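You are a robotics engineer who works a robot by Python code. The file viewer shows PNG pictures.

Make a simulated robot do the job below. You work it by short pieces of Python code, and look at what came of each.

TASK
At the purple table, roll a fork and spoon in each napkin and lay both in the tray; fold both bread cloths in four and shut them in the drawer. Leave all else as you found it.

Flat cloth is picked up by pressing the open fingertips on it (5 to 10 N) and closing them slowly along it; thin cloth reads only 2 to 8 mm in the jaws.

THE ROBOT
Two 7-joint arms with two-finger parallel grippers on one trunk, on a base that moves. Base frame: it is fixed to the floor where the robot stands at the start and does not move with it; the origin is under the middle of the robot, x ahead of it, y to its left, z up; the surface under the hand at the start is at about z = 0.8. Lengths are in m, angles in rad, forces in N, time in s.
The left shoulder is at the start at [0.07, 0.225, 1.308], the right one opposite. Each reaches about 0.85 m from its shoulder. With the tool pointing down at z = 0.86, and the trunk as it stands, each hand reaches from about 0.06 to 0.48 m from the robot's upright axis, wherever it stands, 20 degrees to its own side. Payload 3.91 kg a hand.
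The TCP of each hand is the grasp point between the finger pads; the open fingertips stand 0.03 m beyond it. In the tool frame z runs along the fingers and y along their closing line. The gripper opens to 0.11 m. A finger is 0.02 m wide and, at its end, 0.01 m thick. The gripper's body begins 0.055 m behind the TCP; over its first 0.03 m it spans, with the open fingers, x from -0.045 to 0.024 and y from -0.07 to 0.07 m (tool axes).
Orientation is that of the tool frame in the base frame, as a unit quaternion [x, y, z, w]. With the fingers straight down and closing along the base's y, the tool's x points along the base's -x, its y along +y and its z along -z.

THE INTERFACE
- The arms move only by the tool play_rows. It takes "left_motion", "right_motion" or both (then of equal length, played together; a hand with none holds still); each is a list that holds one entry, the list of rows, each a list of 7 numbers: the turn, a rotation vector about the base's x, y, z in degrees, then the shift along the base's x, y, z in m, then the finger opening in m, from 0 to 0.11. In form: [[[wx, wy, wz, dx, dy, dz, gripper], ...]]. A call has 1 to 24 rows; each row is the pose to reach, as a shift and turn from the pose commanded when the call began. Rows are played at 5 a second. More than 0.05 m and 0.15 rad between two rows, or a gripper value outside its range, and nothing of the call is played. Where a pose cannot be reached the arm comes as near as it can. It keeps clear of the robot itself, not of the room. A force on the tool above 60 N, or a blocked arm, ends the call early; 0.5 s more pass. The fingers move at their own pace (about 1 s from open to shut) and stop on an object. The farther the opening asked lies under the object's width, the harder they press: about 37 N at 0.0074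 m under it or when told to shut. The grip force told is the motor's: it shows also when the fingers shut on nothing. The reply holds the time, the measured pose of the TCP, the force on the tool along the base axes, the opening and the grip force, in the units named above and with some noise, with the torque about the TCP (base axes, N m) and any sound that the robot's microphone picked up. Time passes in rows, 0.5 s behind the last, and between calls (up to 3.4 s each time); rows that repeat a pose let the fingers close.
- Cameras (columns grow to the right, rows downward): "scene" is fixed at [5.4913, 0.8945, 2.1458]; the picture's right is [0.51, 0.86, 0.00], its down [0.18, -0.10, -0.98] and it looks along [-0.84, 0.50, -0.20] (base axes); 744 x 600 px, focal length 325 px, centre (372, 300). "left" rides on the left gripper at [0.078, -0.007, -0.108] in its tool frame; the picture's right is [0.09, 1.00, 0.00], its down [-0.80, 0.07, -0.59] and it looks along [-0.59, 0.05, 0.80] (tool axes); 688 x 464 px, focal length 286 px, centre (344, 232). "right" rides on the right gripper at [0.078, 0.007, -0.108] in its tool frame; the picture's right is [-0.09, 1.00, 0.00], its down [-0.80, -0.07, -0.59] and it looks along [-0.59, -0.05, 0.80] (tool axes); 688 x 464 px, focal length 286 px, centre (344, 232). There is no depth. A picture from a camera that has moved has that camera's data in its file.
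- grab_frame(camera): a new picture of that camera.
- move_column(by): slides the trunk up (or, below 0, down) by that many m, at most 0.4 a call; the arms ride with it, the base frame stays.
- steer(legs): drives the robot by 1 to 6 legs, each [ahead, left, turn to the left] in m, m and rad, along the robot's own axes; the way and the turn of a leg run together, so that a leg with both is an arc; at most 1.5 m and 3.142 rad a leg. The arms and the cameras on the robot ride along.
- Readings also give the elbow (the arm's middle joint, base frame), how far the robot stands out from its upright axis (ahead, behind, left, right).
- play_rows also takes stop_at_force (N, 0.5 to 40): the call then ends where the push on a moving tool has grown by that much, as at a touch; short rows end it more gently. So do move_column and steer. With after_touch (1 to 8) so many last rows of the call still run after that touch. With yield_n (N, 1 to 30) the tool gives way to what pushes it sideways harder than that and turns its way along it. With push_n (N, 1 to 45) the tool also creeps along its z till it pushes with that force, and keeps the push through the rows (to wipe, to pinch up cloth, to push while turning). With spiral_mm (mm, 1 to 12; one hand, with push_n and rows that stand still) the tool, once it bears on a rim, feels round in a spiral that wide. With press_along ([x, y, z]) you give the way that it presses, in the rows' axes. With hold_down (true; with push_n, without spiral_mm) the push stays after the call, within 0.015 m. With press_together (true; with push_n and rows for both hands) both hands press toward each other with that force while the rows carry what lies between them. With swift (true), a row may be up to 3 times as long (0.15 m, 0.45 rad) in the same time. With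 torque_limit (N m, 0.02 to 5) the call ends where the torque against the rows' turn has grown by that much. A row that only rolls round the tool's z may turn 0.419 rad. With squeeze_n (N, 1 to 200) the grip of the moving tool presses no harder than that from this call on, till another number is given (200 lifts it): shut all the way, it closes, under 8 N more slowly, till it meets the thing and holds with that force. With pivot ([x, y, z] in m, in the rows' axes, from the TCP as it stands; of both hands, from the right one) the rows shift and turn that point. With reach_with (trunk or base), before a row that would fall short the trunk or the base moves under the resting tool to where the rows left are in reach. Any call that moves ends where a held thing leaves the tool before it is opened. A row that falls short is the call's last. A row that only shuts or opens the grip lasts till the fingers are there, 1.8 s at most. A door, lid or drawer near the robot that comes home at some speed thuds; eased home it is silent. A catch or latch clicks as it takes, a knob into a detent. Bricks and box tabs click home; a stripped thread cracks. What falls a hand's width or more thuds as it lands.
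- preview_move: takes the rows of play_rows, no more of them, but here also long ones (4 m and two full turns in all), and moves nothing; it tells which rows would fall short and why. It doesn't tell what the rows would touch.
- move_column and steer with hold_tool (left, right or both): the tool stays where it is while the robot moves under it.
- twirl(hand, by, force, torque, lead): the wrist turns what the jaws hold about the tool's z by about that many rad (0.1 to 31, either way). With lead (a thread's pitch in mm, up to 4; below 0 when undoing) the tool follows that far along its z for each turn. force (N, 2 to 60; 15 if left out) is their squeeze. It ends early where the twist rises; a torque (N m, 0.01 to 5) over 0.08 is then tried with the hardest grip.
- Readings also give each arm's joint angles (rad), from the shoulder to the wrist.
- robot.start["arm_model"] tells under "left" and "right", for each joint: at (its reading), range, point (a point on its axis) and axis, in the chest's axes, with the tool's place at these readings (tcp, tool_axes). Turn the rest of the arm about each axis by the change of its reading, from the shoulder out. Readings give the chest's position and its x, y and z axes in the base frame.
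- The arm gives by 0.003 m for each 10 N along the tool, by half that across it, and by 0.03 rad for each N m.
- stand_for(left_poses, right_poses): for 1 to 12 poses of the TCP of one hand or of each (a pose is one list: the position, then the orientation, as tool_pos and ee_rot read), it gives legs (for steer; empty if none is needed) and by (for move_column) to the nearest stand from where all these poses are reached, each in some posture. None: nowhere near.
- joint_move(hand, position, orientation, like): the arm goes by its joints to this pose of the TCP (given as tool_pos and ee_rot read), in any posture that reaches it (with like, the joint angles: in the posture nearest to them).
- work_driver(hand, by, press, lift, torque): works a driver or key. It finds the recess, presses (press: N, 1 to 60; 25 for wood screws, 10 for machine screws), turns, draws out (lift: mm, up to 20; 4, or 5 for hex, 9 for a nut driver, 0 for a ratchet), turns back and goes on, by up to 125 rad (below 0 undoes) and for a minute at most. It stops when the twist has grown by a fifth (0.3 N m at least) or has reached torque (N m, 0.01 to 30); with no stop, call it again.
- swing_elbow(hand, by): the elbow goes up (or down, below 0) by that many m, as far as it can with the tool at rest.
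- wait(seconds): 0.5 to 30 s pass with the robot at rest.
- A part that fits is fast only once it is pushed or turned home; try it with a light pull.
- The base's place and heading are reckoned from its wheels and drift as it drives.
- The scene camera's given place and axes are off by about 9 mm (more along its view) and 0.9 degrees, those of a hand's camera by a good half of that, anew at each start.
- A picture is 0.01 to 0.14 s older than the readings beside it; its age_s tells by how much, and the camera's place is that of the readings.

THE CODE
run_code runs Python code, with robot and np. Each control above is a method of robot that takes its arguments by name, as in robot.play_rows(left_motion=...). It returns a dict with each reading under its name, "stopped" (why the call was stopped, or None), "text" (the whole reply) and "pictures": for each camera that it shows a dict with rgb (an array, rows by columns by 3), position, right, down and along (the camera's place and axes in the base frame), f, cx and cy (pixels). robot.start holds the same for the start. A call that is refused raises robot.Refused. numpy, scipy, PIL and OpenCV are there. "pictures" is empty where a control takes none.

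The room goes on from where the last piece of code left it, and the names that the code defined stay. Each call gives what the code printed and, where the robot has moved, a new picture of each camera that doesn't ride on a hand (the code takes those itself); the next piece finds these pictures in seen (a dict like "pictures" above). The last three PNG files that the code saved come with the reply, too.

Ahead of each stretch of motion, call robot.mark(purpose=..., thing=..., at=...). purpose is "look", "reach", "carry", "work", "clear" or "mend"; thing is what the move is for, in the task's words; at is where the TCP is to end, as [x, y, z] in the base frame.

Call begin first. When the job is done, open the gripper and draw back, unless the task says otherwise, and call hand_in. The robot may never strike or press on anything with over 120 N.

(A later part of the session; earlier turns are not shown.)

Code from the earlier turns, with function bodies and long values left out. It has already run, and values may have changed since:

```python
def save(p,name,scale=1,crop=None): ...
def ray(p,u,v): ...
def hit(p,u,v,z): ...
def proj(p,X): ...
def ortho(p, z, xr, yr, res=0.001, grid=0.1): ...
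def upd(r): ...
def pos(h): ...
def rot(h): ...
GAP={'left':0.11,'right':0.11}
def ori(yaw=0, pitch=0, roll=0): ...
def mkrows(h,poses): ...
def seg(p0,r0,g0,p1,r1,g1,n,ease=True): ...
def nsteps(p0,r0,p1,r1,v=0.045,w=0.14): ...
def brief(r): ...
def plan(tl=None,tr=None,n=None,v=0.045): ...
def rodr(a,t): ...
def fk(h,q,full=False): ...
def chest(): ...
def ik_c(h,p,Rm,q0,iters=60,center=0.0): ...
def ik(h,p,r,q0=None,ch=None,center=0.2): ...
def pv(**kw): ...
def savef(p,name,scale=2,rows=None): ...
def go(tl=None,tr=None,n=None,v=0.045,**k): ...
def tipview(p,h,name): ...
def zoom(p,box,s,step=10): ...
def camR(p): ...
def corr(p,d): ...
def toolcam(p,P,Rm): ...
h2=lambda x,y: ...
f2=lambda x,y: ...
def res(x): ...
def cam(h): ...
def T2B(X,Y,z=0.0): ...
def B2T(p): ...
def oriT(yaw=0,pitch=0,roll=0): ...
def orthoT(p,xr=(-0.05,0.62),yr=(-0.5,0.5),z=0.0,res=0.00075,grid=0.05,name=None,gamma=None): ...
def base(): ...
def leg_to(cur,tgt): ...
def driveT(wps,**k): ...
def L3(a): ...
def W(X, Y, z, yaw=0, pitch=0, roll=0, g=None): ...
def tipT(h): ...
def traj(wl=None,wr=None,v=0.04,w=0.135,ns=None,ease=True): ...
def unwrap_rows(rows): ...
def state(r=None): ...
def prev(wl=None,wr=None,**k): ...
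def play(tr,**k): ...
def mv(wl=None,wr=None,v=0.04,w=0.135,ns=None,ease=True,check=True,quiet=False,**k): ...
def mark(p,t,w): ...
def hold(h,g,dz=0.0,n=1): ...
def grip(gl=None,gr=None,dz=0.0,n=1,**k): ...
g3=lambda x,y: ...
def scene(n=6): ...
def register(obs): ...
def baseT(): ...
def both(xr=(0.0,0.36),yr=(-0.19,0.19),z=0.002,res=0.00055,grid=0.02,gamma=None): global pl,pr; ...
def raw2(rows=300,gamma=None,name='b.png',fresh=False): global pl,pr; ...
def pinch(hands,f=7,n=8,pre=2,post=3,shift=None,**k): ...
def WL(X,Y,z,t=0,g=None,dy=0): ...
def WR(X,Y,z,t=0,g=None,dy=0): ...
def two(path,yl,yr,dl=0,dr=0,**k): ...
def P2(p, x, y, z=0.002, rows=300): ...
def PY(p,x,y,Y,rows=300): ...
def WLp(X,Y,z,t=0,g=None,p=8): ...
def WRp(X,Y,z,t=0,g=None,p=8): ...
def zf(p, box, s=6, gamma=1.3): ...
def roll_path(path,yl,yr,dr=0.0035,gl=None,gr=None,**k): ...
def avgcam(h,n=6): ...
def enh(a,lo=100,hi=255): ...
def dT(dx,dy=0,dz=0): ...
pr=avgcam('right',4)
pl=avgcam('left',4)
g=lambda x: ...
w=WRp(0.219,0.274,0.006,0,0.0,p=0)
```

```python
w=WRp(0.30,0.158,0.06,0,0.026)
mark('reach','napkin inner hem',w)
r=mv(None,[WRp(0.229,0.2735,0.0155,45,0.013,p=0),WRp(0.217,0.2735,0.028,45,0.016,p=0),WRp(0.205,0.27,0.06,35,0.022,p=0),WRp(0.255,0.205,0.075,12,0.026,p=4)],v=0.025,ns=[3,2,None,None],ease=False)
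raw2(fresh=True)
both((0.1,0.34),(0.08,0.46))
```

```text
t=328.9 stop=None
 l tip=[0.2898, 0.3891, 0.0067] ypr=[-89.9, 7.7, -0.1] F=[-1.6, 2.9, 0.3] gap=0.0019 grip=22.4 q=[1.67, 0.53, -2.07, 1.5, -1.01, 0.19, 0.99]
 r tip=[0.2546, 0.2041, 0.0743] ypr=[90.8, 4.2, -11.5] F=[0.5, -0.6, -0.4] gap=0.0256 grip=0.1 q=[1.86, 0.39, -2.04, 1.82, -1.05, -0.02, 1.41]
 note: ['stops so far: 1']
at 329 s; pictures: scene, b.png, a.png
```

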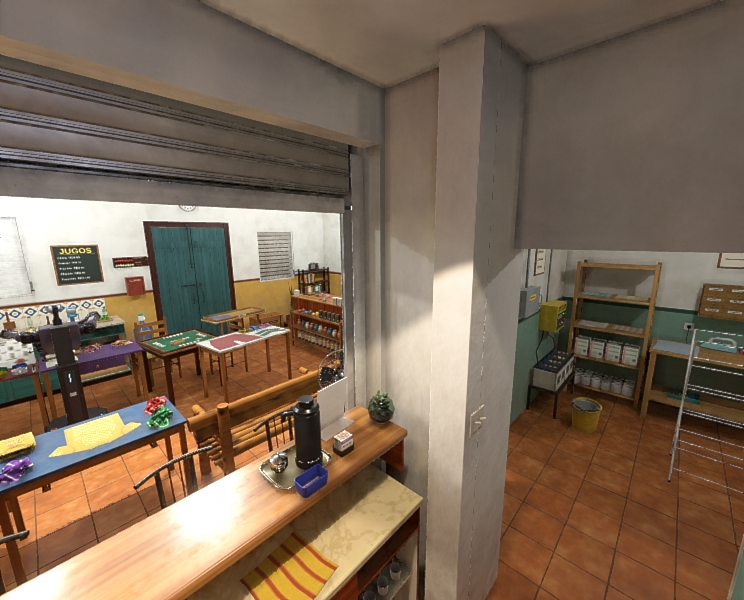

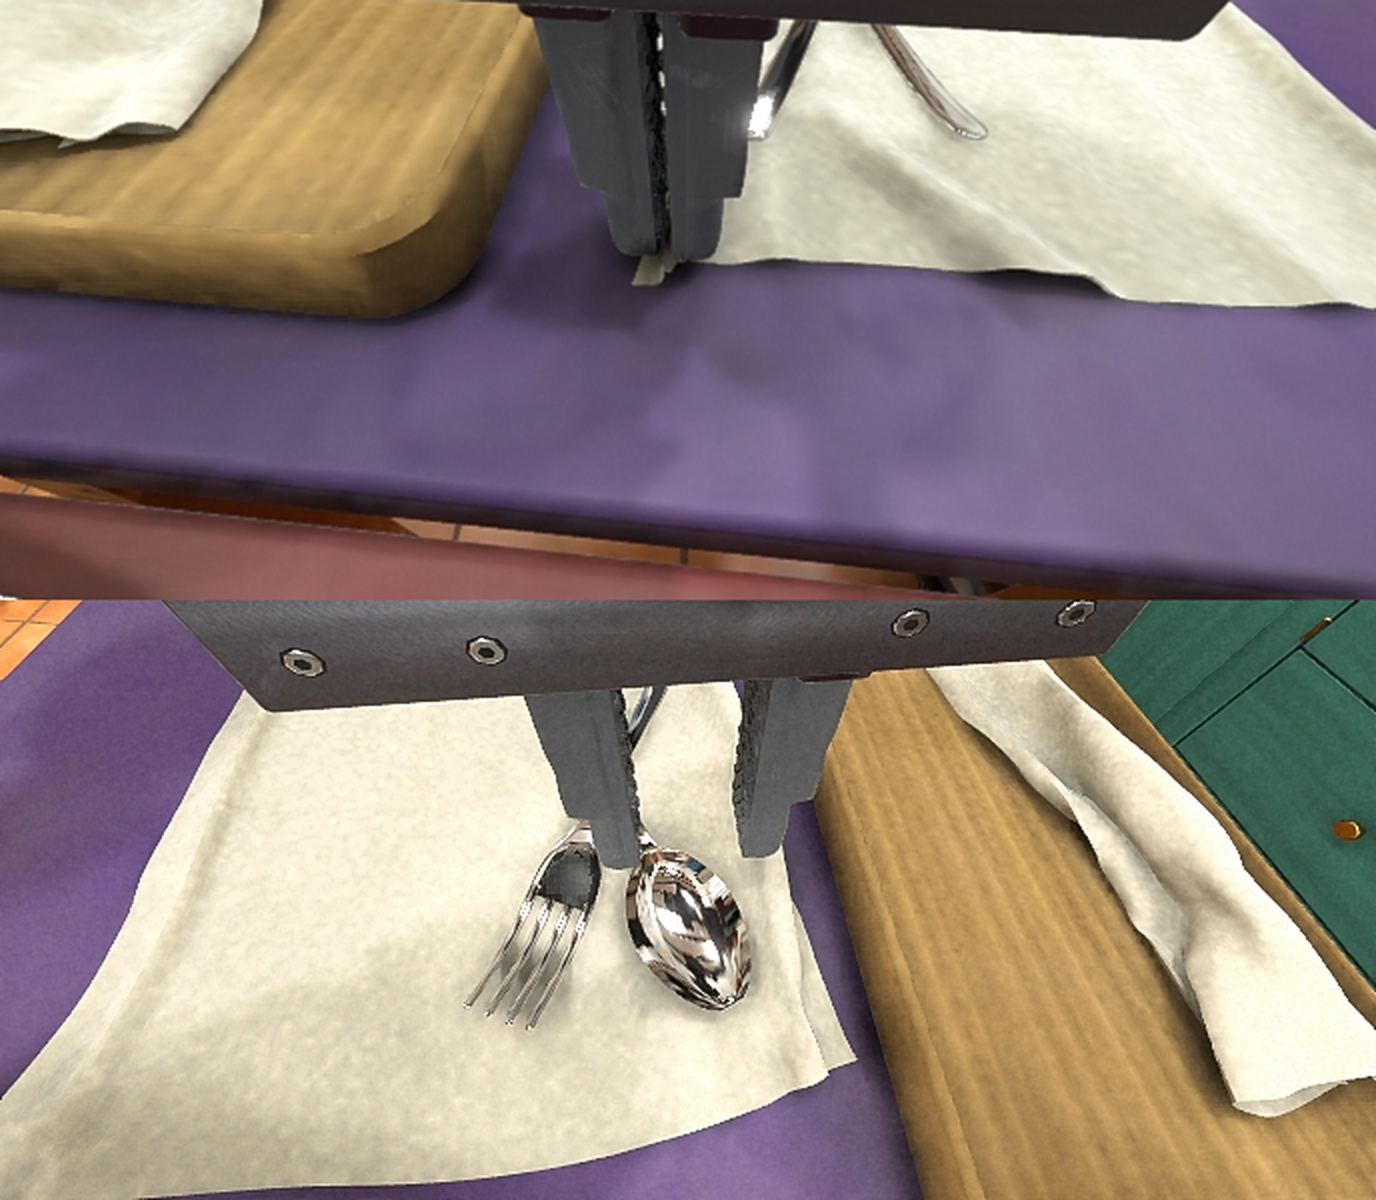

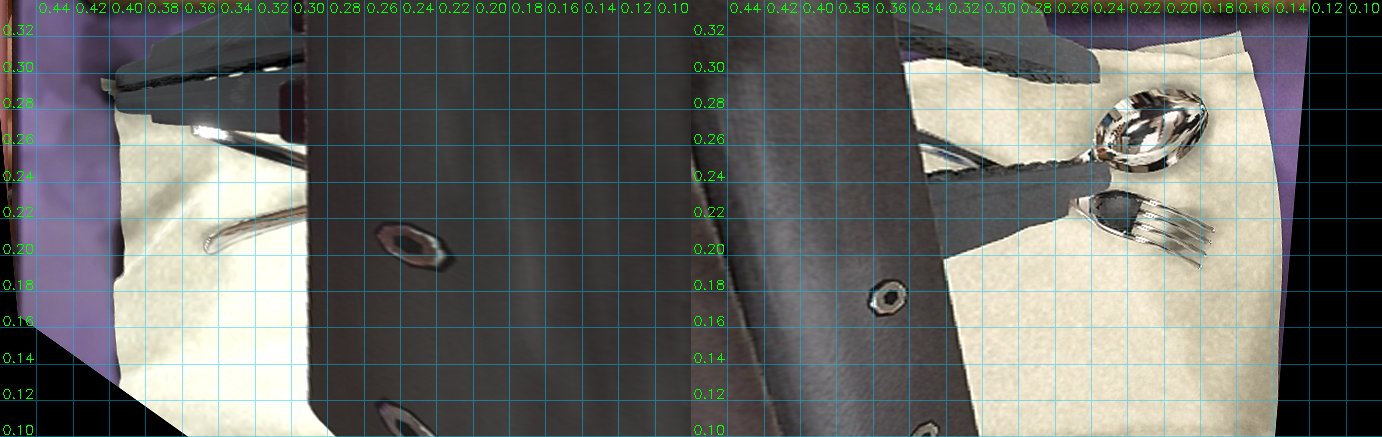

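```python
w=WRp(0.248,0.204,0.005,0,0.10,p=0)
mark('mend','fork and spoon: nudge the heads together',w)
r=mv(None,[WRp(0.248,0.204,0.045,0,0.10,p=0),w],v=0.02,ns=[4,None],squeeze_n=8)
r=mv(None,[WRp(0.226,0.204,0.005,0,0.047,p=0),WRp(0.226,0.204,0.005,0,0.047,p=0)],ns=[8,2],ease=False)
raw2(fresh=True)
```

```text
t=330.7 stop=None
 l tip=[0.2895, 0.3895, 0.0068] ypr=[-89.9, 7.7, -0.1] F=[-1.0, 2.7, 0.5] gap=0.0019 grip=22.2 q=[1.67, 0.53, -2.07, 1.5, -1.01, 0.19, 0.99]
 r tip=[0.2487, 0.2041, 0.0039] ypr=[90.0, -0.0, -0.3] F=[-0.3, -0.3, -0.3] gap=0.1005 grip=0.1 q=[1.71, 0.23, -2.12, 1.54, -1.06, 0.14, 1.32]
 note: ['stops so far: 1']
t=333.2 stop=None
 l tip=[0.2897, 0.3894, 0.0067] ypr=[-89.9, 7.7, -0.1] F=[-1.1, 2.8, 0.5] gap=0.0019 grip=23.4 q=[1.67, 0.53, -2.07, 1.5, -1.01, 0.19, 0.99]
 r tip=[0.2257, 0.2043, 0.0053] ypr=[90.0, -0.3, 0.0] F=[-1.9, -0.3, -1.1] gap=0.0678 grip=0.2 q=[1.72, 0.26, -2.1, 1.63, -1.08, 0.11, 1.37]
 note: ['stops so far: 1']
at 334 s; pictures: scene, b.png
```

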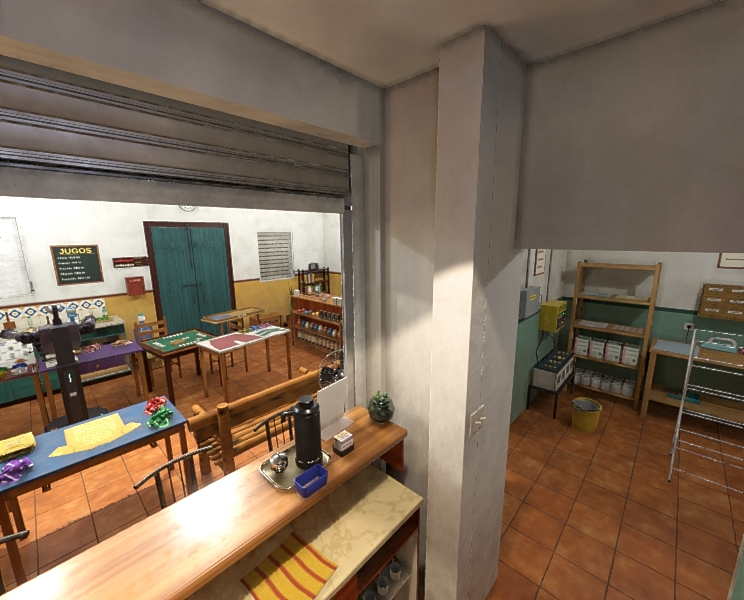

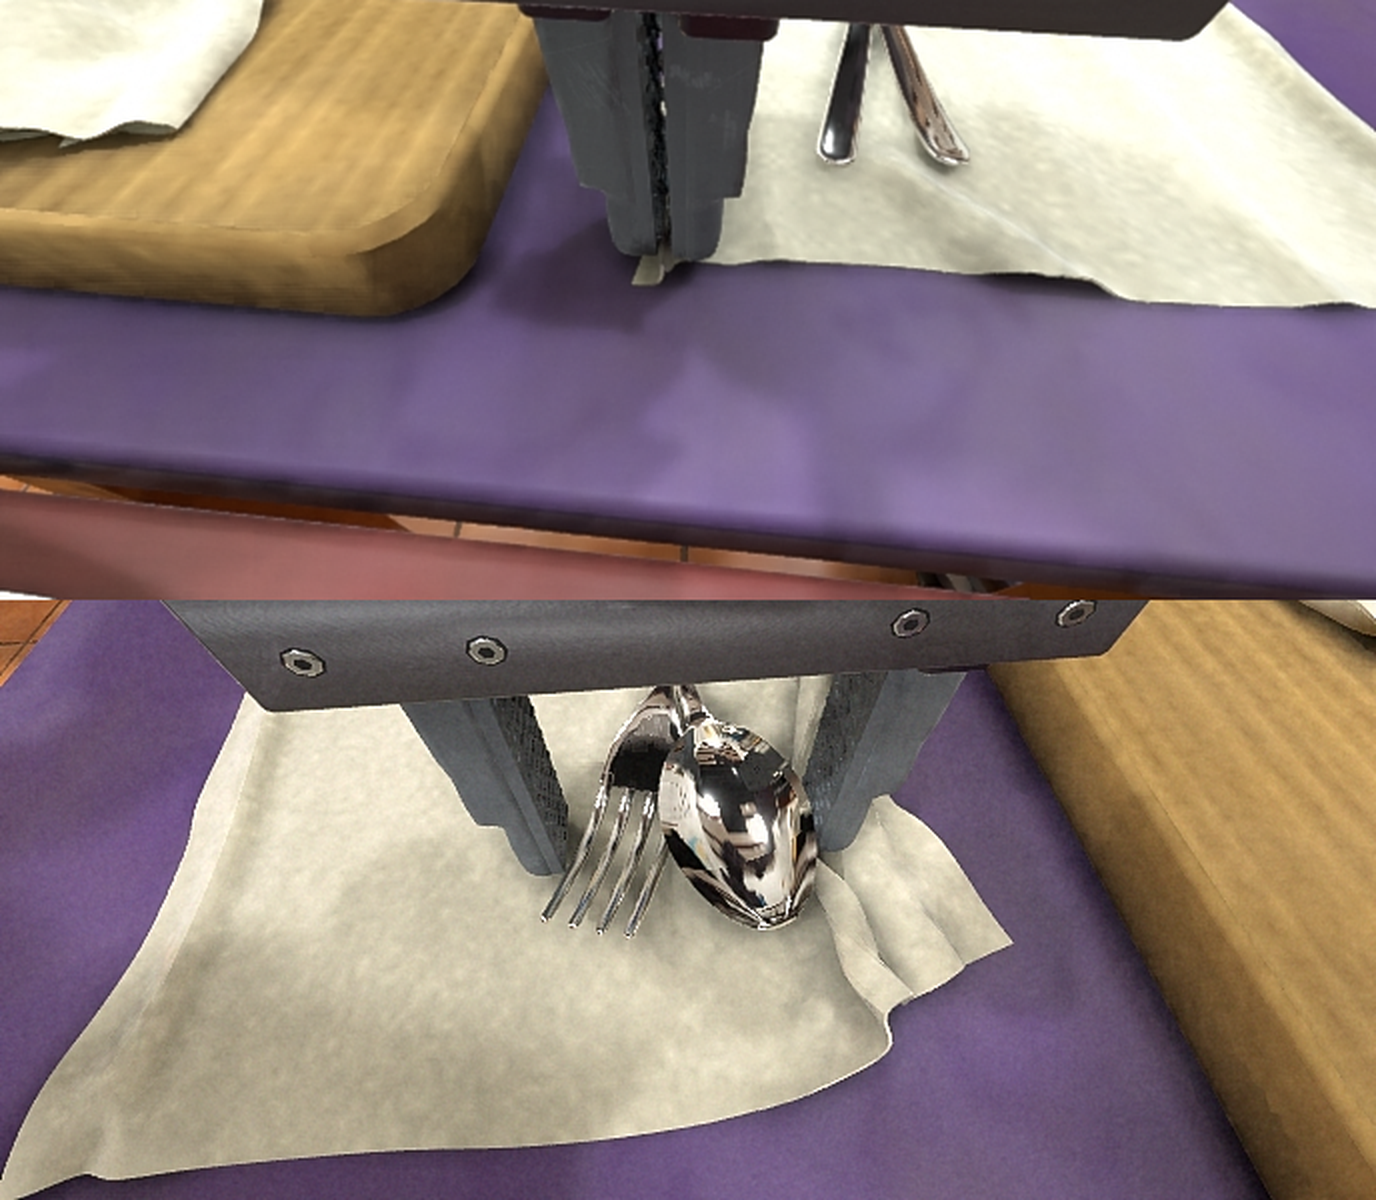

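```python
r=upd(robot.wait(0.5)); state(r)
raw2(fresh=True)
both((0.1,0.34),(0.08,0.46))
```

```text
Traceback (most recent call last):
  File "code107", line 1, in <module>
    r=upd(robot.wait(0.5)); state(r)
          ~~~~~~~~~~^^^^^
TypeError: Robot.__getattr__.<locals>.call() takes 0 positional arguments but 1 was given
at 334 s; pictures: none, as the robot has not moved
```

```python
r=upd(robot.wait(seconds=0.5)); state(r)
raw2(fresh=True)
both((0.1,0.34),(0.08,0.46))
```

```text
t=335.2 stop=None
 l tip=[0.2897, 0.3894, 0.0067] ypr=[-89.9, 7.7, -0.1] F=[-1.1, 2.8, 0.5] gap=0.0019 grip=22.4 q=[1.67, 0.53, -2.07, 1.5, -1.01, 0.19, 0.99]
 r tip=[0.2256, 0.204, 0.0052] ypr=[90.0, -0.2, 0.1] F=[-1.8, 0.0, -1.1] gap=0.0471 grip=0.1 q=[1.71, 0.26, -2.1, 1.63, -1.08, 0.11, 1.37]
 note: ['stops so far: 1']
at 335 s; pictures: scene, b.png, a.png
```

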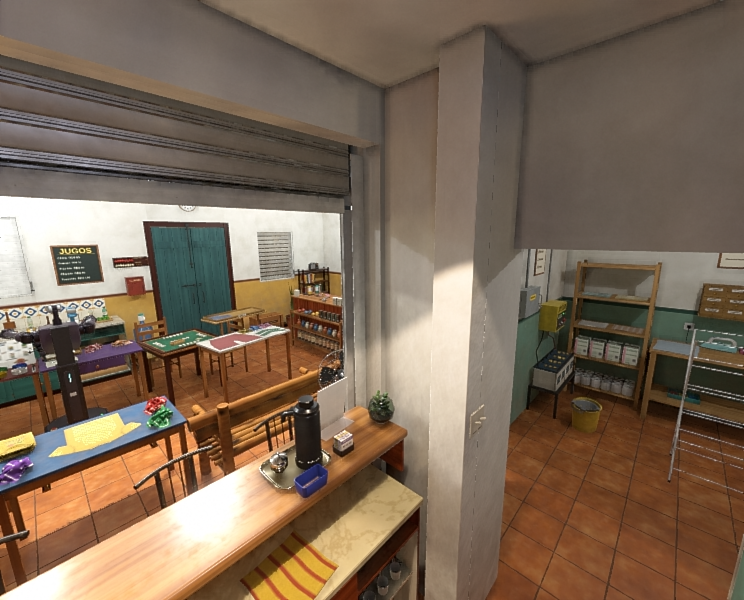

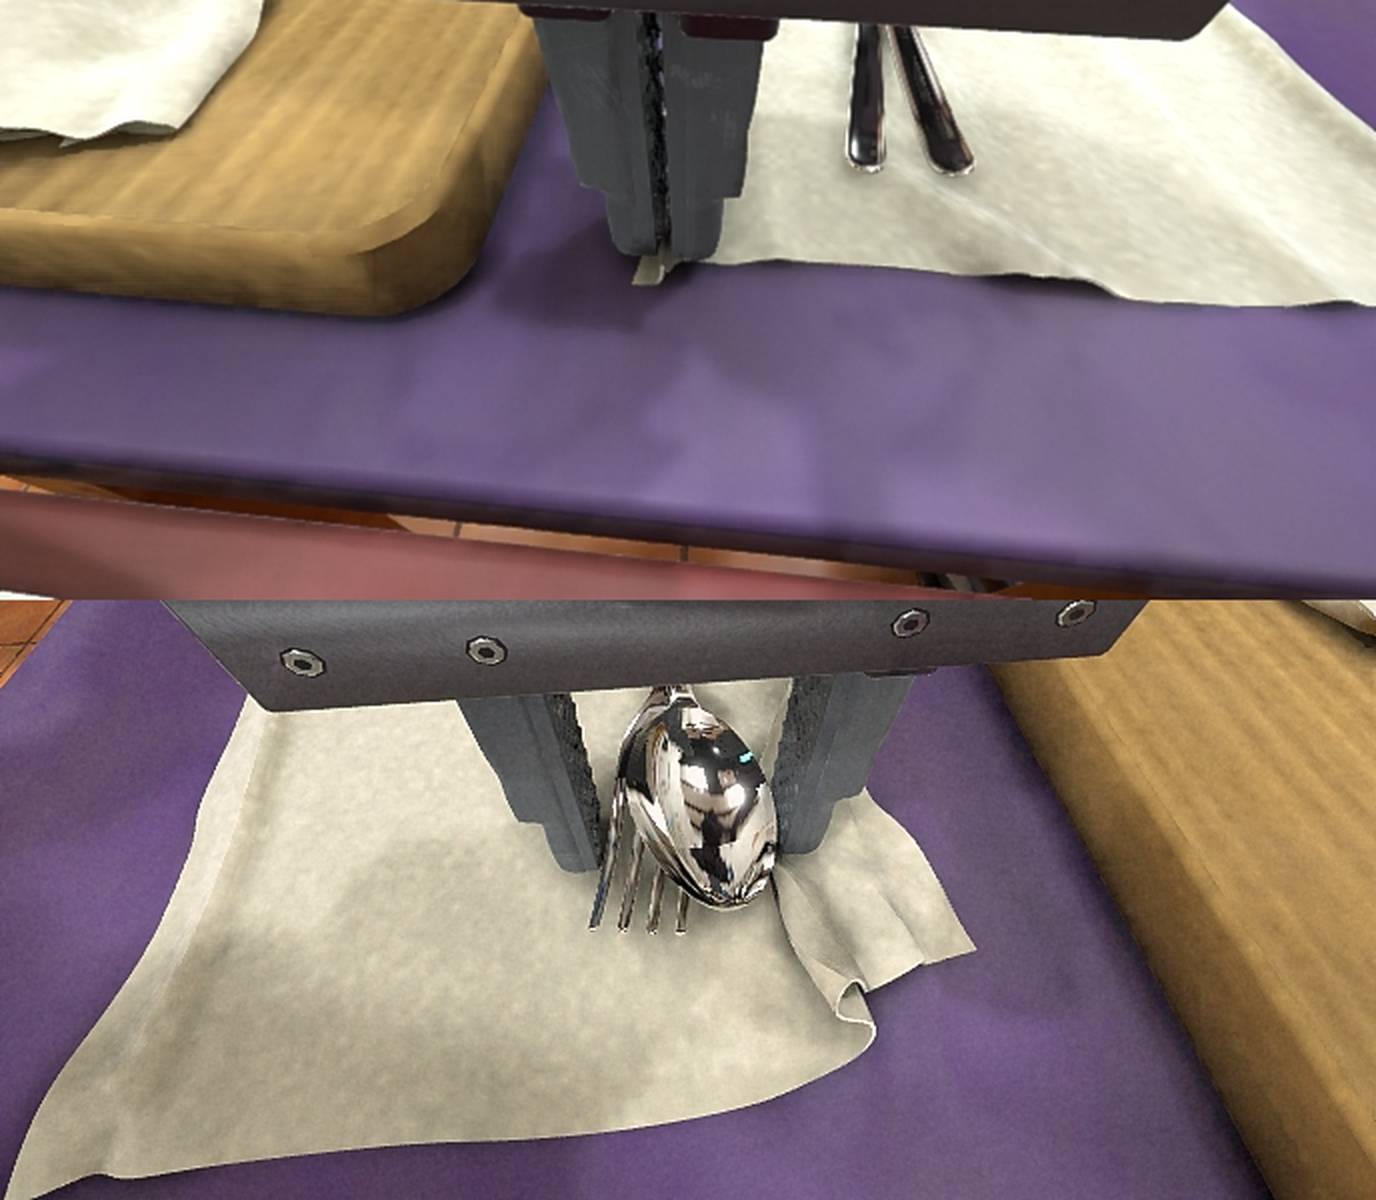

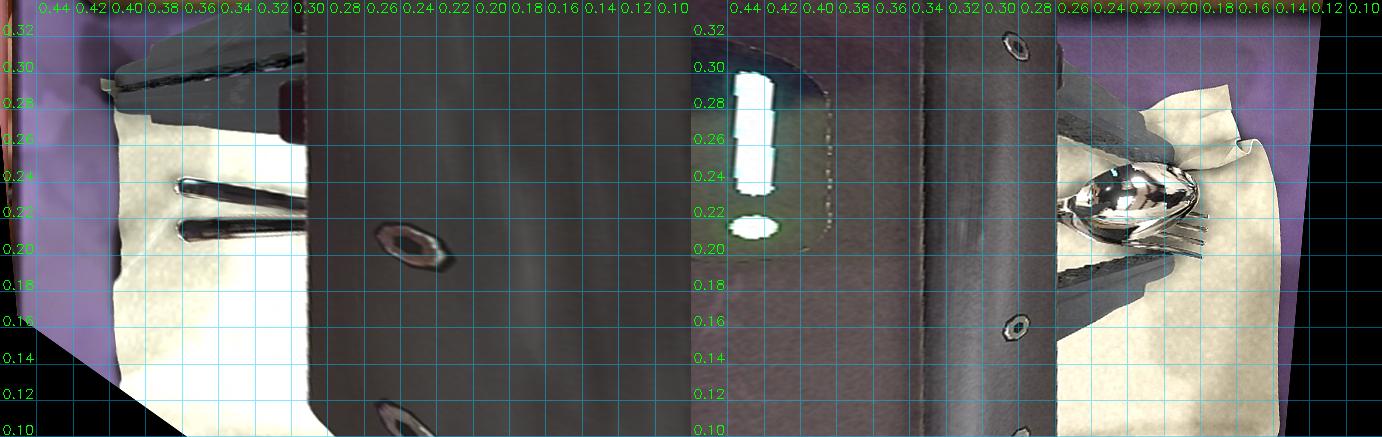

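```python
w=WRp(0.279,0.176,0.004,0,0.022)
mark('reach','napkin inner hem',w)
r=mv(None,[WRp(0.226,0.204,0.008,0,0.053,p=0),WRp(0.228,0.203,0.04,0,0.053,p=0),WRp(0.279,0.176,0.04,0,0.022)],v=0.02,ns=[2,None,5],squeeze_n=25)
raw2(fresh=True)
both((0.1,0.34),(0.08,0.46))
```

```text
t=338.0 stop=None
 l tip=[0.2898, 0.3892, 0.0068] ypr=[-89.9, 7.7, -0.1] F=[-0.9, 2.8, 1.0] gap=0.0019 grip=23.1 q=[1.67, 0.53, -2.07, 1.5, -1.01, 0.19, 0.99]
 r tip=[0.2794, 0.1754, 0.0398] ypr=[89.9, 8.1, 0.2] F=[0.1, -1.4, -0.1] gap=0.0217 grip=0.1 q=[1.77, 0.41, -2.09, 1.56, -1.0, 0.24, 1.18]
 note: ['stops so far: 1']
at 338 s; pictures: scene, b.png, a.png
```

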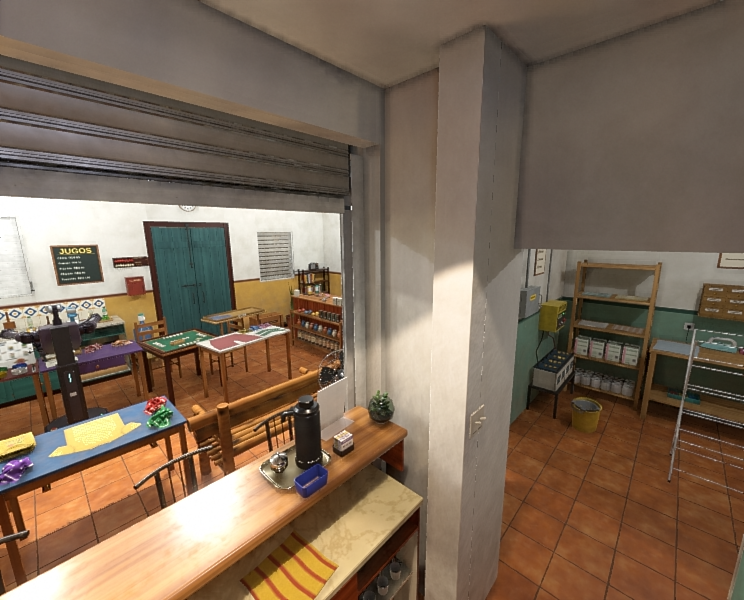

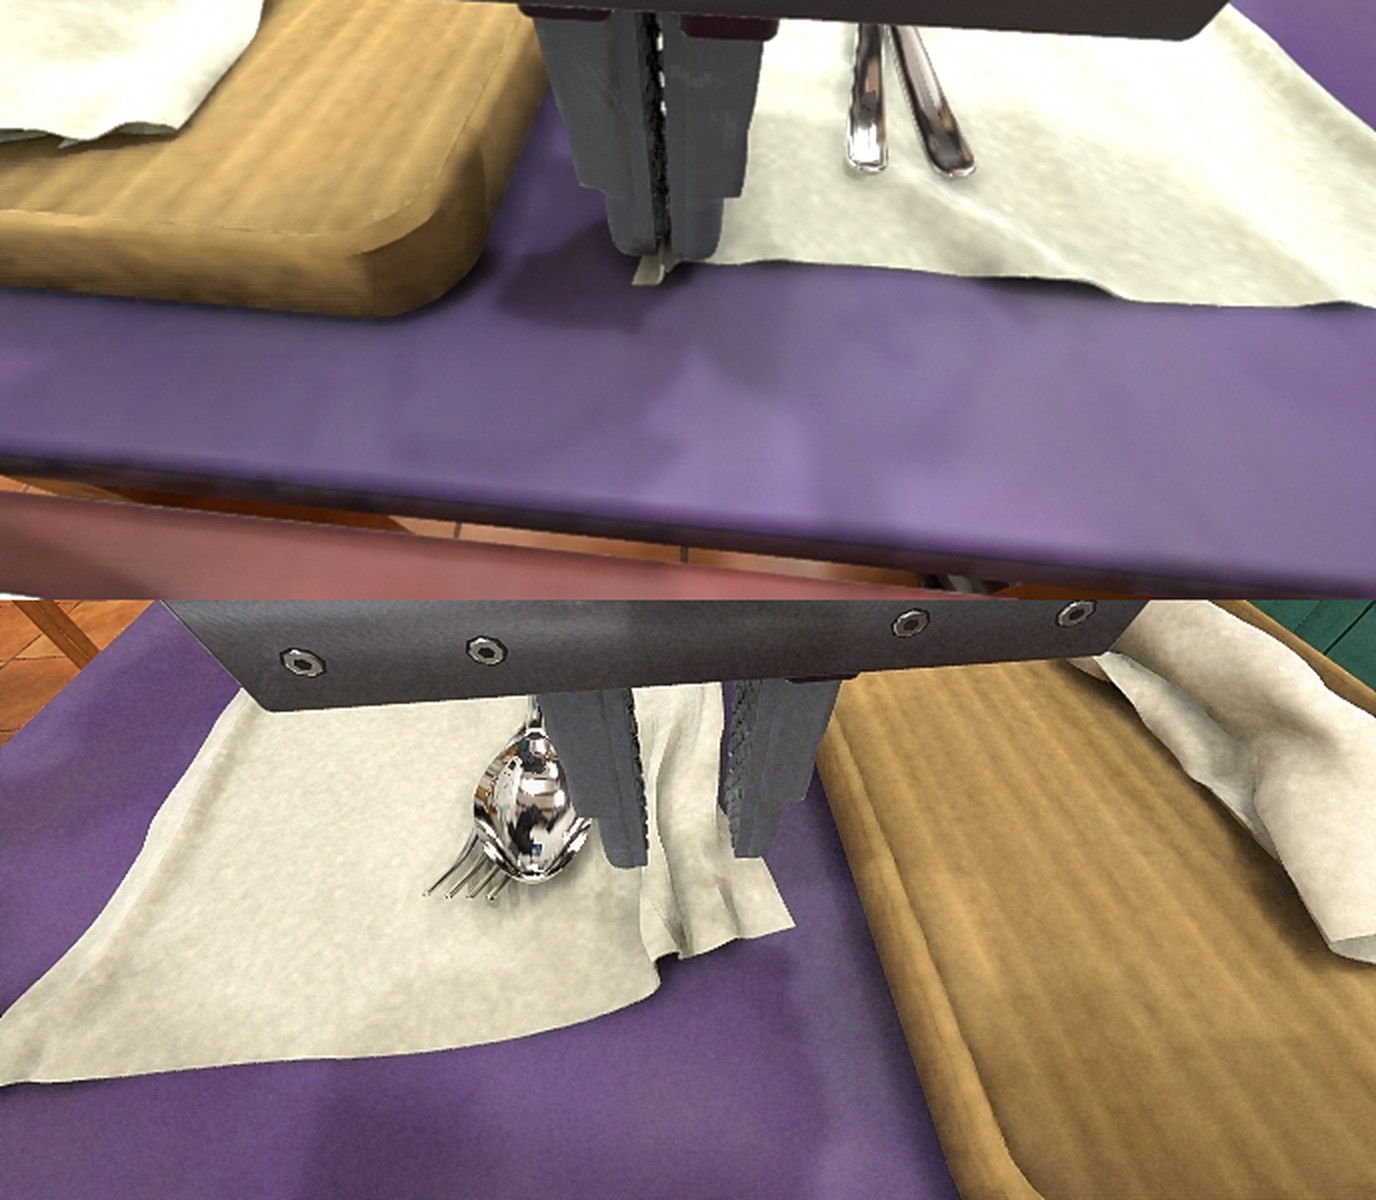

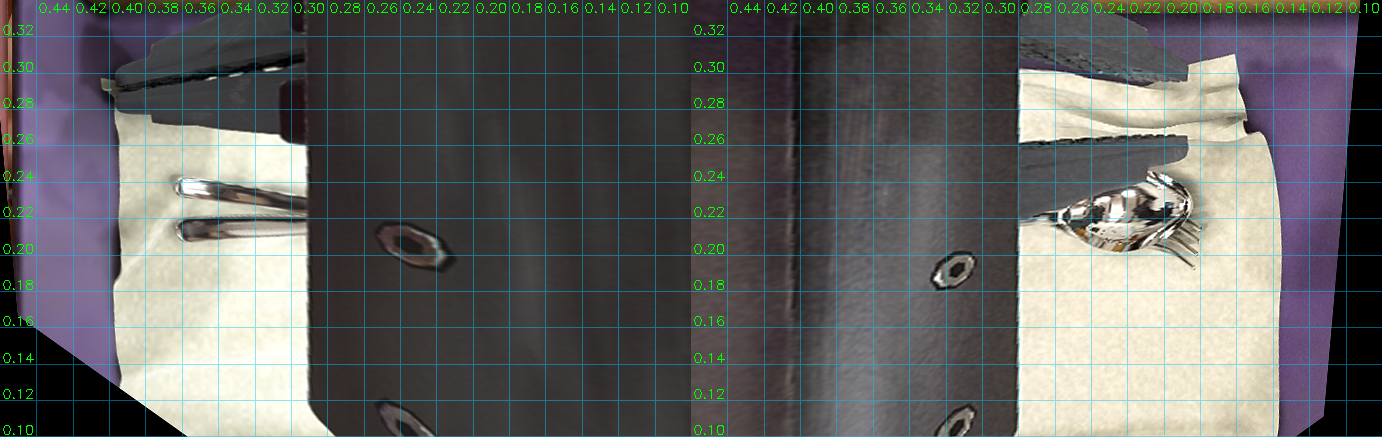

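```python
r=mv(None,[WRp(0.293,0.169,0.02,0,0.023),WRp(0.293,0.169,0.004,0,0.023)],v=0.02)
r=pinch(['right'],f=6,n=6,pre=2,post=2)
if r['stopped']:
    GAP['right']=0.0; r=grip(None,0.0,n=2)
raw2(fresh=True)
```

```text
t=339.2 stop=None
 l tip=[0.2897, 0.3892, 0.0068] ypr=[-89.9, 7.7, -0.1] F=[-0.8, 2.7, 1.0] gap=0.0019 grip=22.9 q=[1.67, 0.53, -2.07, 1.5, -1.01, 0.19, 0.99]
 r tip=[0.2929, 0.1693, 0.0035] ypr=[90.1, 8.0, -0.2] F=[-2.2, -0.1, 1.3] gap=0.0217 grip=0.1 q=[1.69, 0.38, -2.12, 1.46, -0.95, 0.22, 1.12]
 note: ['stops so far: 1']
t=343.0 stop=None
 l tip=[0.2896, 0.3891, 0.0069] ypr=[-89.9, 7.7, -0.1] F=[-0.2, 3.1, 0.8] gap=0.0019 grip=22.3 q=[1.67, 0.53, -2.07, 1.5, -1.01, 0.19, 0.99]
 r tip=[0.2933, 0.1702, 0.0026] ypr=[89.9, 7.7, -0.2] F=[-1.7, 0.5, 4.0] gap=0.0019 grip=22.8 q=[1.68, 0.38, -2.11, 1.45, -0.96, 0.22, 1.12]
 note: ['stops so far: 1']
at 343 s; pictures: scene, b.png
```

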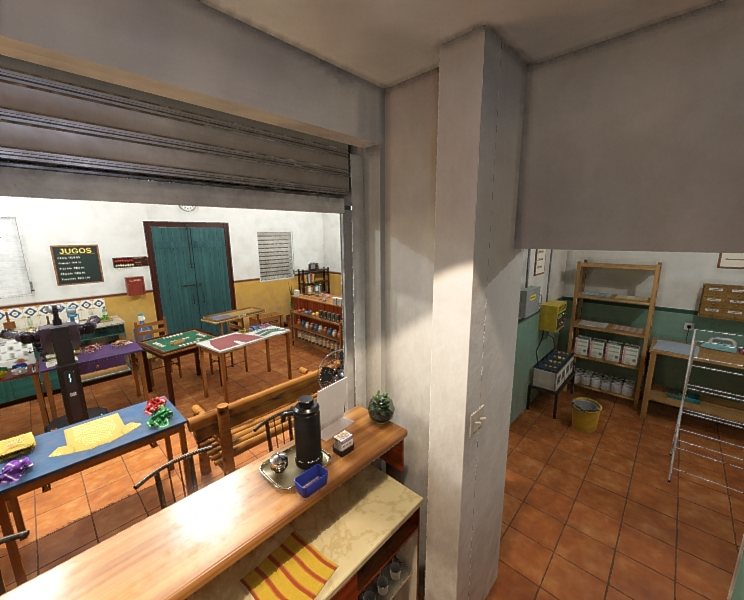

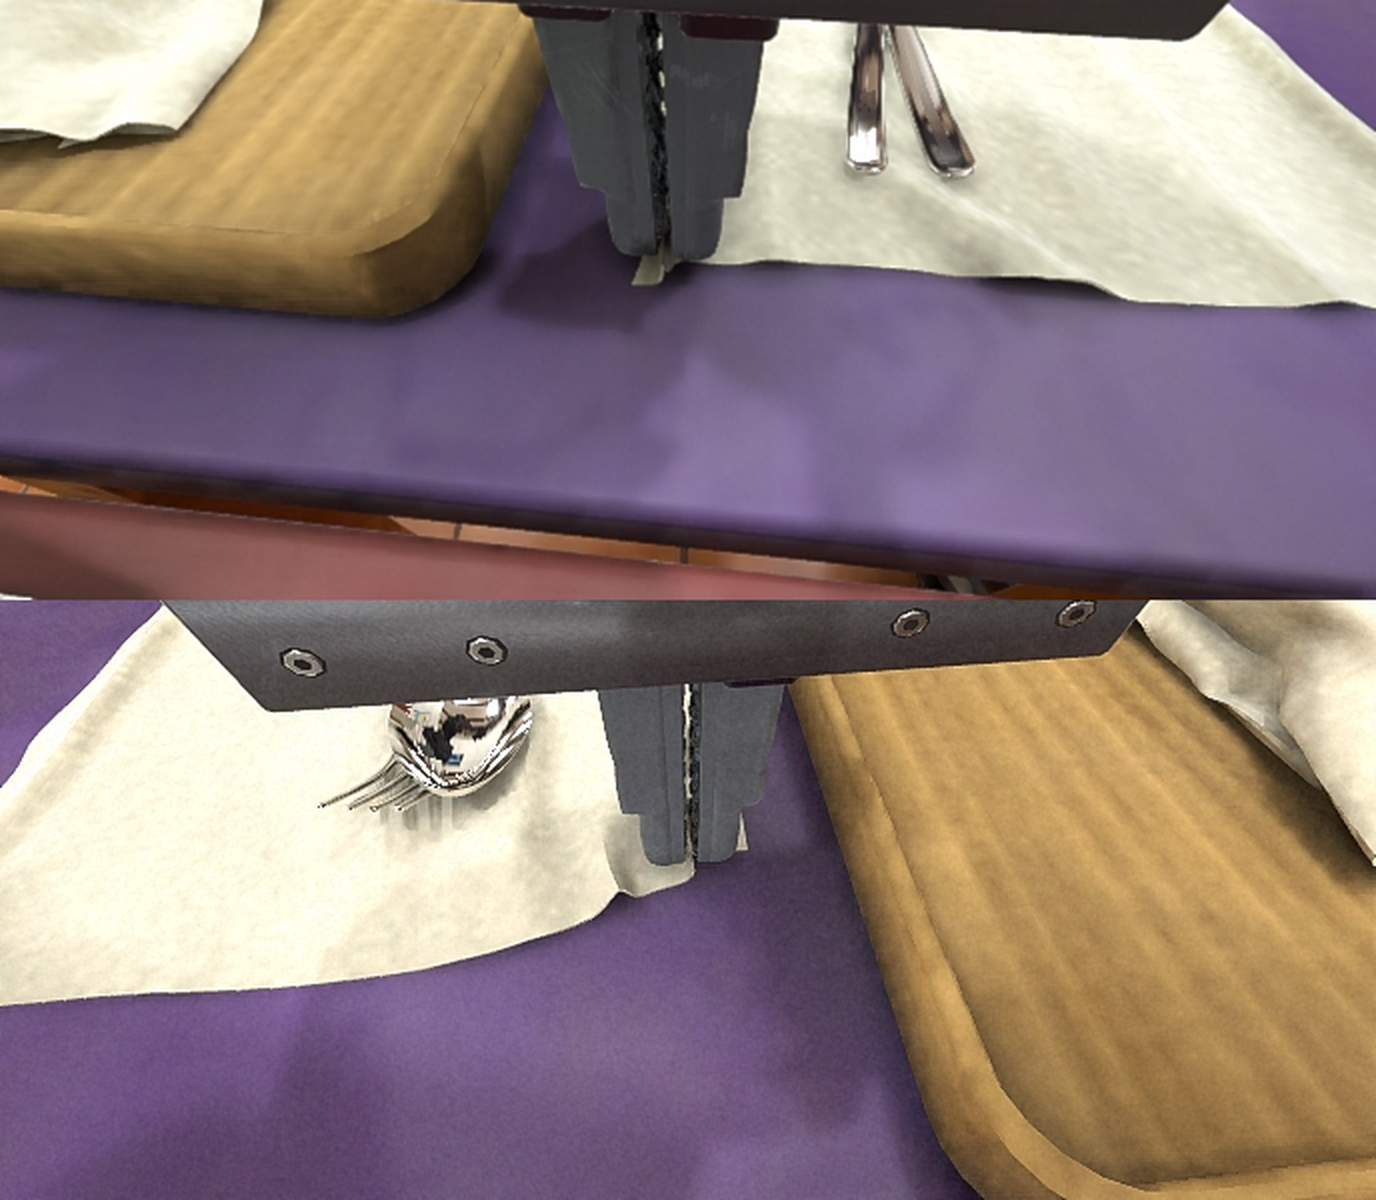

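```python
mark('work','napkin: fold the hem over fork and spoon',WLp(0.19,0.389,0.02,35))
r=mv([WLp(0.29,0.389,0.012,0,0.0),WLp(0.275,0.389,0.037,5),WLp(0.245,0.389,0.056,12)],[WRp(0.295,0.158,0.012,0,0.0),WRp(0.28,0.154,0.037,5),WRp(0.247,0.154,0.058,12)],v=0.012)
raw2(fresh=True)
```

```text
t=345.3 stop=None
 l tip=[0.2445, 0.3887, 0.0561] ypr=[-91.9, 7.8, 12.1] F=[-2.8, 4.1, -1.0] gap=0.0019 grip=22.9 q=[1.78, 0.75, -2.03, 1.95, -1.0, -0.11, 1.13]
 r tip=[0.2466, 0.1546, 0.0566] ypr=[91.6, 8.2, -12.0] F=[0.6, -2.2, 0.1] gap=0.0019 grip=22.6 q=[1.83, 0.61, -2.09, 1.92, -0.95, -0.09, 1.26]
 note: ['stops so far: 1']
at 345 s; pictures: scene, b.png
```

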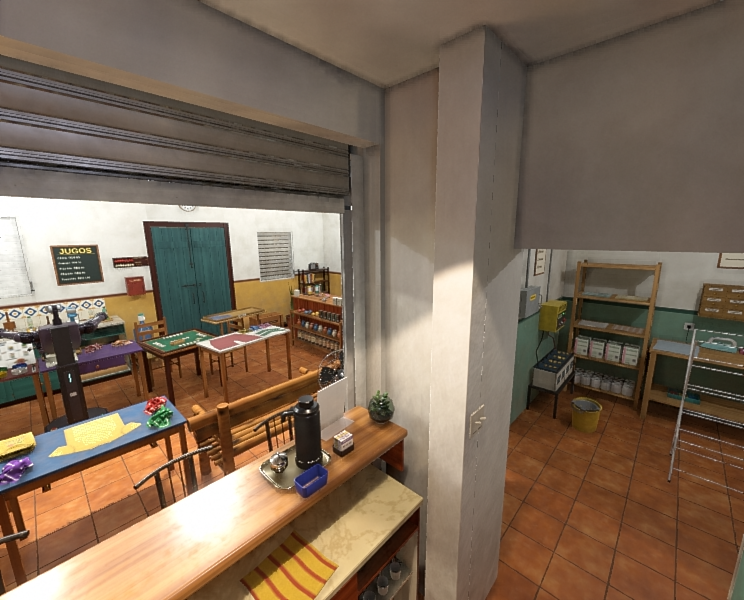

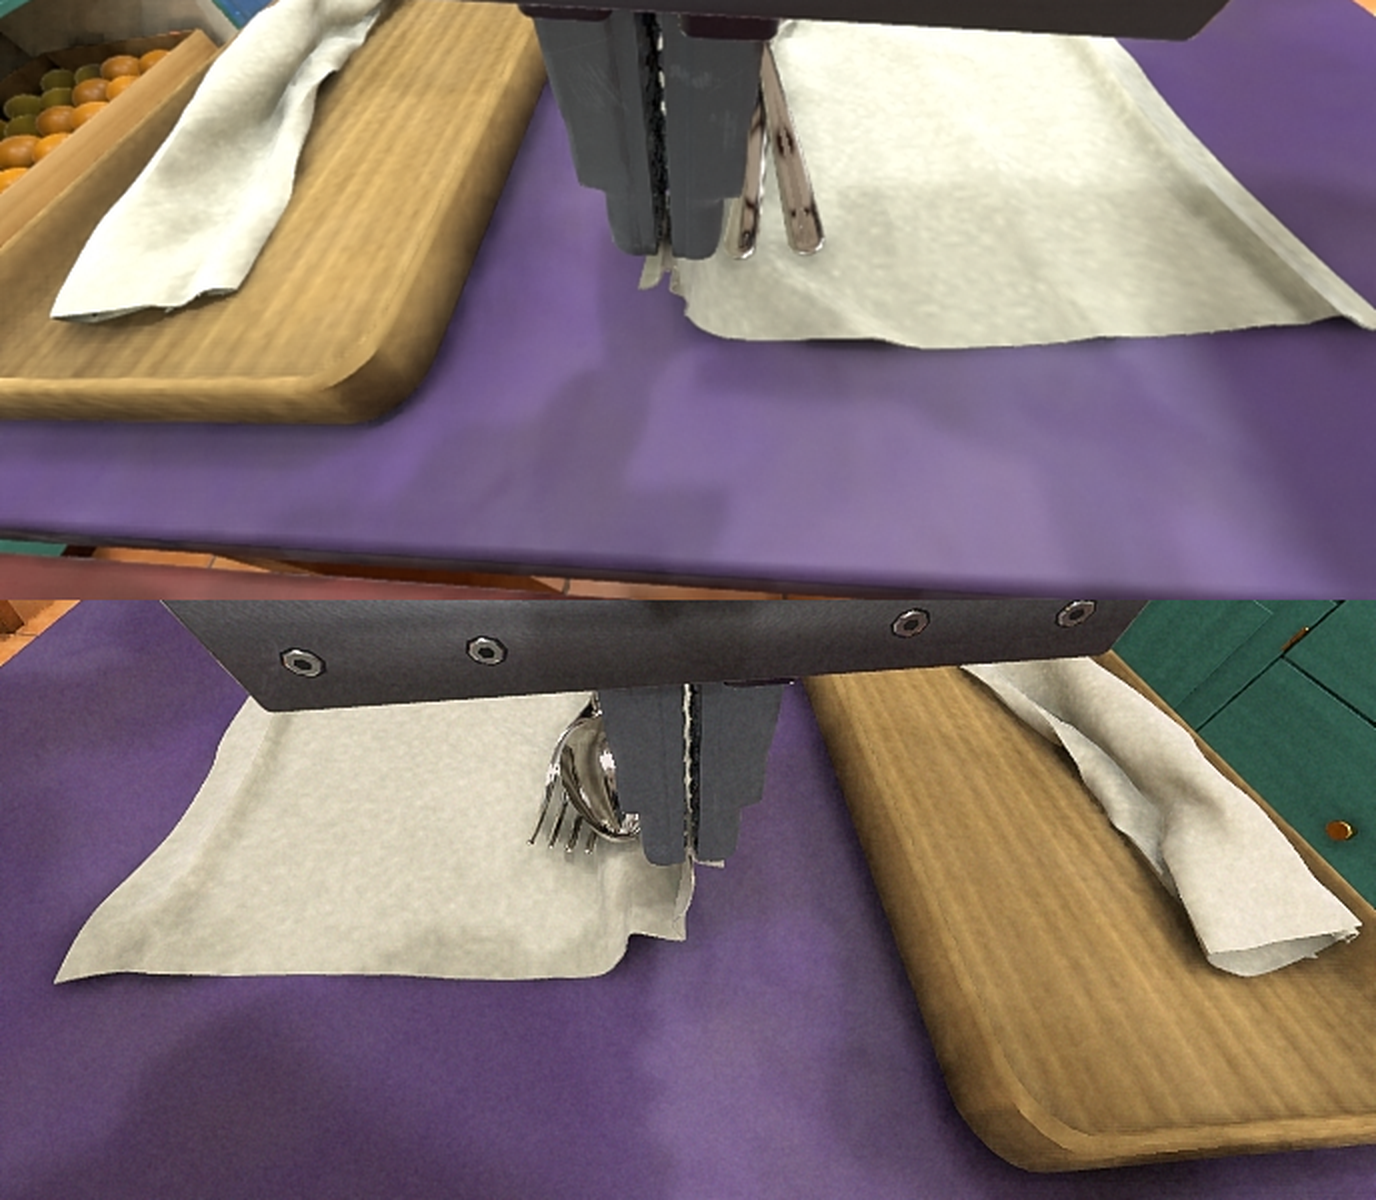

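```python
print(P2(pr,530,845,0.012),P2(pr,597,852,0.012),P2(pl,740,252,0.004),P2(pl,808,250,0.004),P2(pr,58,982),P2(pl,1375,325))
r=mv([WLp(0.218,0.389,0.045,22),WLp(0.198,0.389,0.028,30),WLp(0.190,0.389,0.016,34)],[WRp(0.218,0.154,0.047,22),WRp(0.198,0.155,0.03,30),WRp(0.190,0.157,0.018,34)],v=0.012)
raw2(fresh=True)
```

```text
[0.2016 0.1771 0.012 ] [0.2244 0.1752 0.012 ] [0.2352 0.3636 0.004 ] [0.2129 0.364  0.004 ] [0.0848 0.1357 0.002 ] [0.0766 0.3918 0.002 ]
t=347.2 stop=None
 l tip=[0.1904, 0.3895, 0.0166] ypr=[-94.6, 6.8, 34.0] F=[-1.4, 1.1, 1.5] gap=0.0019 grip=22.5 q=[1.58, 0.94, -2.18, 2.27, -0.58, -0.83, 0.89]
 r tip=[0.1891, 0.1561, 0.0178] ypr=[94.9, 6.4, -34.4] F=[-2.2, -0.7, -0.2] gap=0.0019 grip=23.2 q=[1.65, 0.67, -2.22, 2.24, -0.74, -0.86, 1.24]
 note: ['stops so far: 1']
at 347 s; pictures: scene, b.png
```

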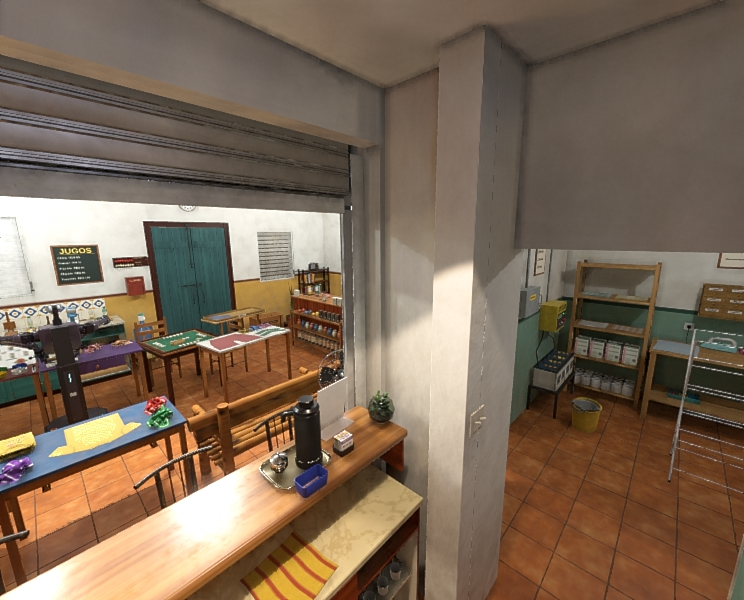

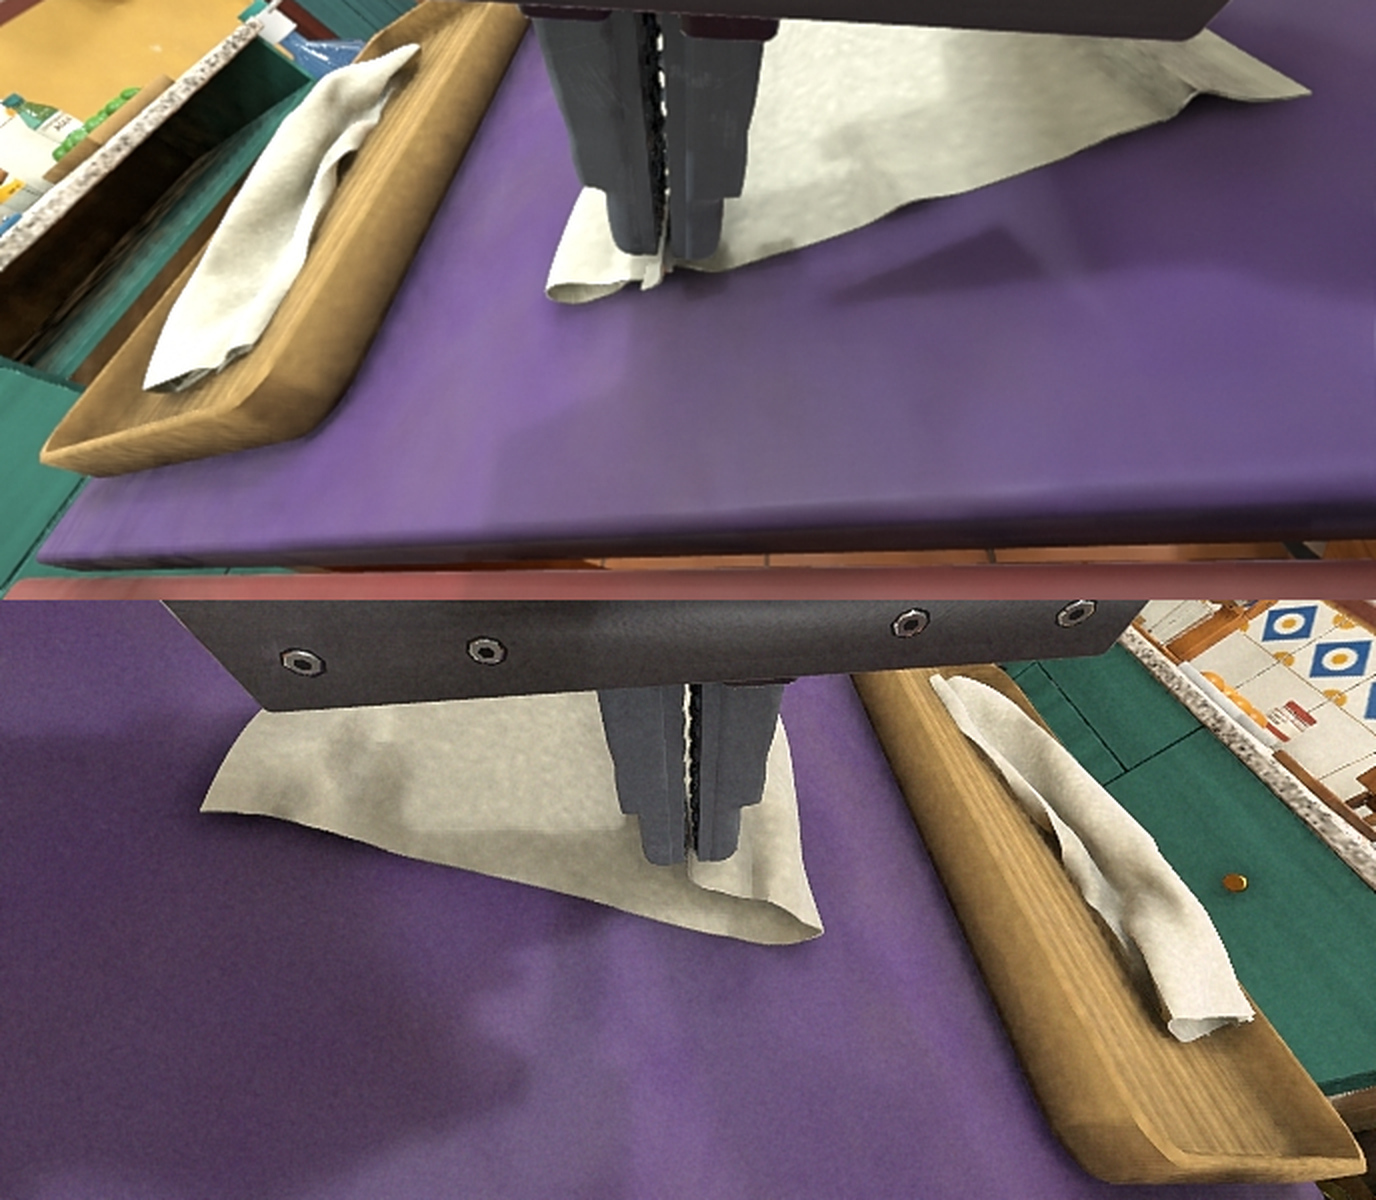

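```python
wl=WLp(0.090,0.379,0.05,0,0.024); wr=WRp(0.096,0.151,0.05,0,0.024)
mark('reach','napkin tail hem',wl)
r=mv([WLp(0.190,0.389,0.016,34,0.014),WLp(0.18,0.389,0.03,28,0.02),WLp(0.15,0.386,0.048,10,0.024),wl],[WRp(0.189,0.156,0.018,34,0.014),WRp(0.179,0.156,0.032,28,0.02),WRp(0.15,0.154,0.048,10,0.024),wr],v=0.025,ns=[3,None,None,None],ease=False)
raw2(fresh=True)
both((0.04,0.3),(0.08,0.46))
```

```text
t=349.7 stop=None
 l tip=[0.0909, 0.3794, 0.0493] ypr=[-89.6, 7.6, 0.2] F=[-1.2, 1.5, 0.0] gap=0.0228 grip=0.1 q=[1.7, 0.84, -1.97, 2.3, -1.16, -0.12, 1.41]
 r tip=[0.0966, 0.1506, 0.0497] ypr=[89.9, 7.8, 0.1] F=[-2.5, -1.2, -1.0] gap=0.0245 grip=0.1 q=[1.75, 0.72, -2.01, 2.27, -1.1, -0.09, 1.49]
 note: ['stops so far: 1']
at 350 s; pictures: scene, b.png, a.png
```

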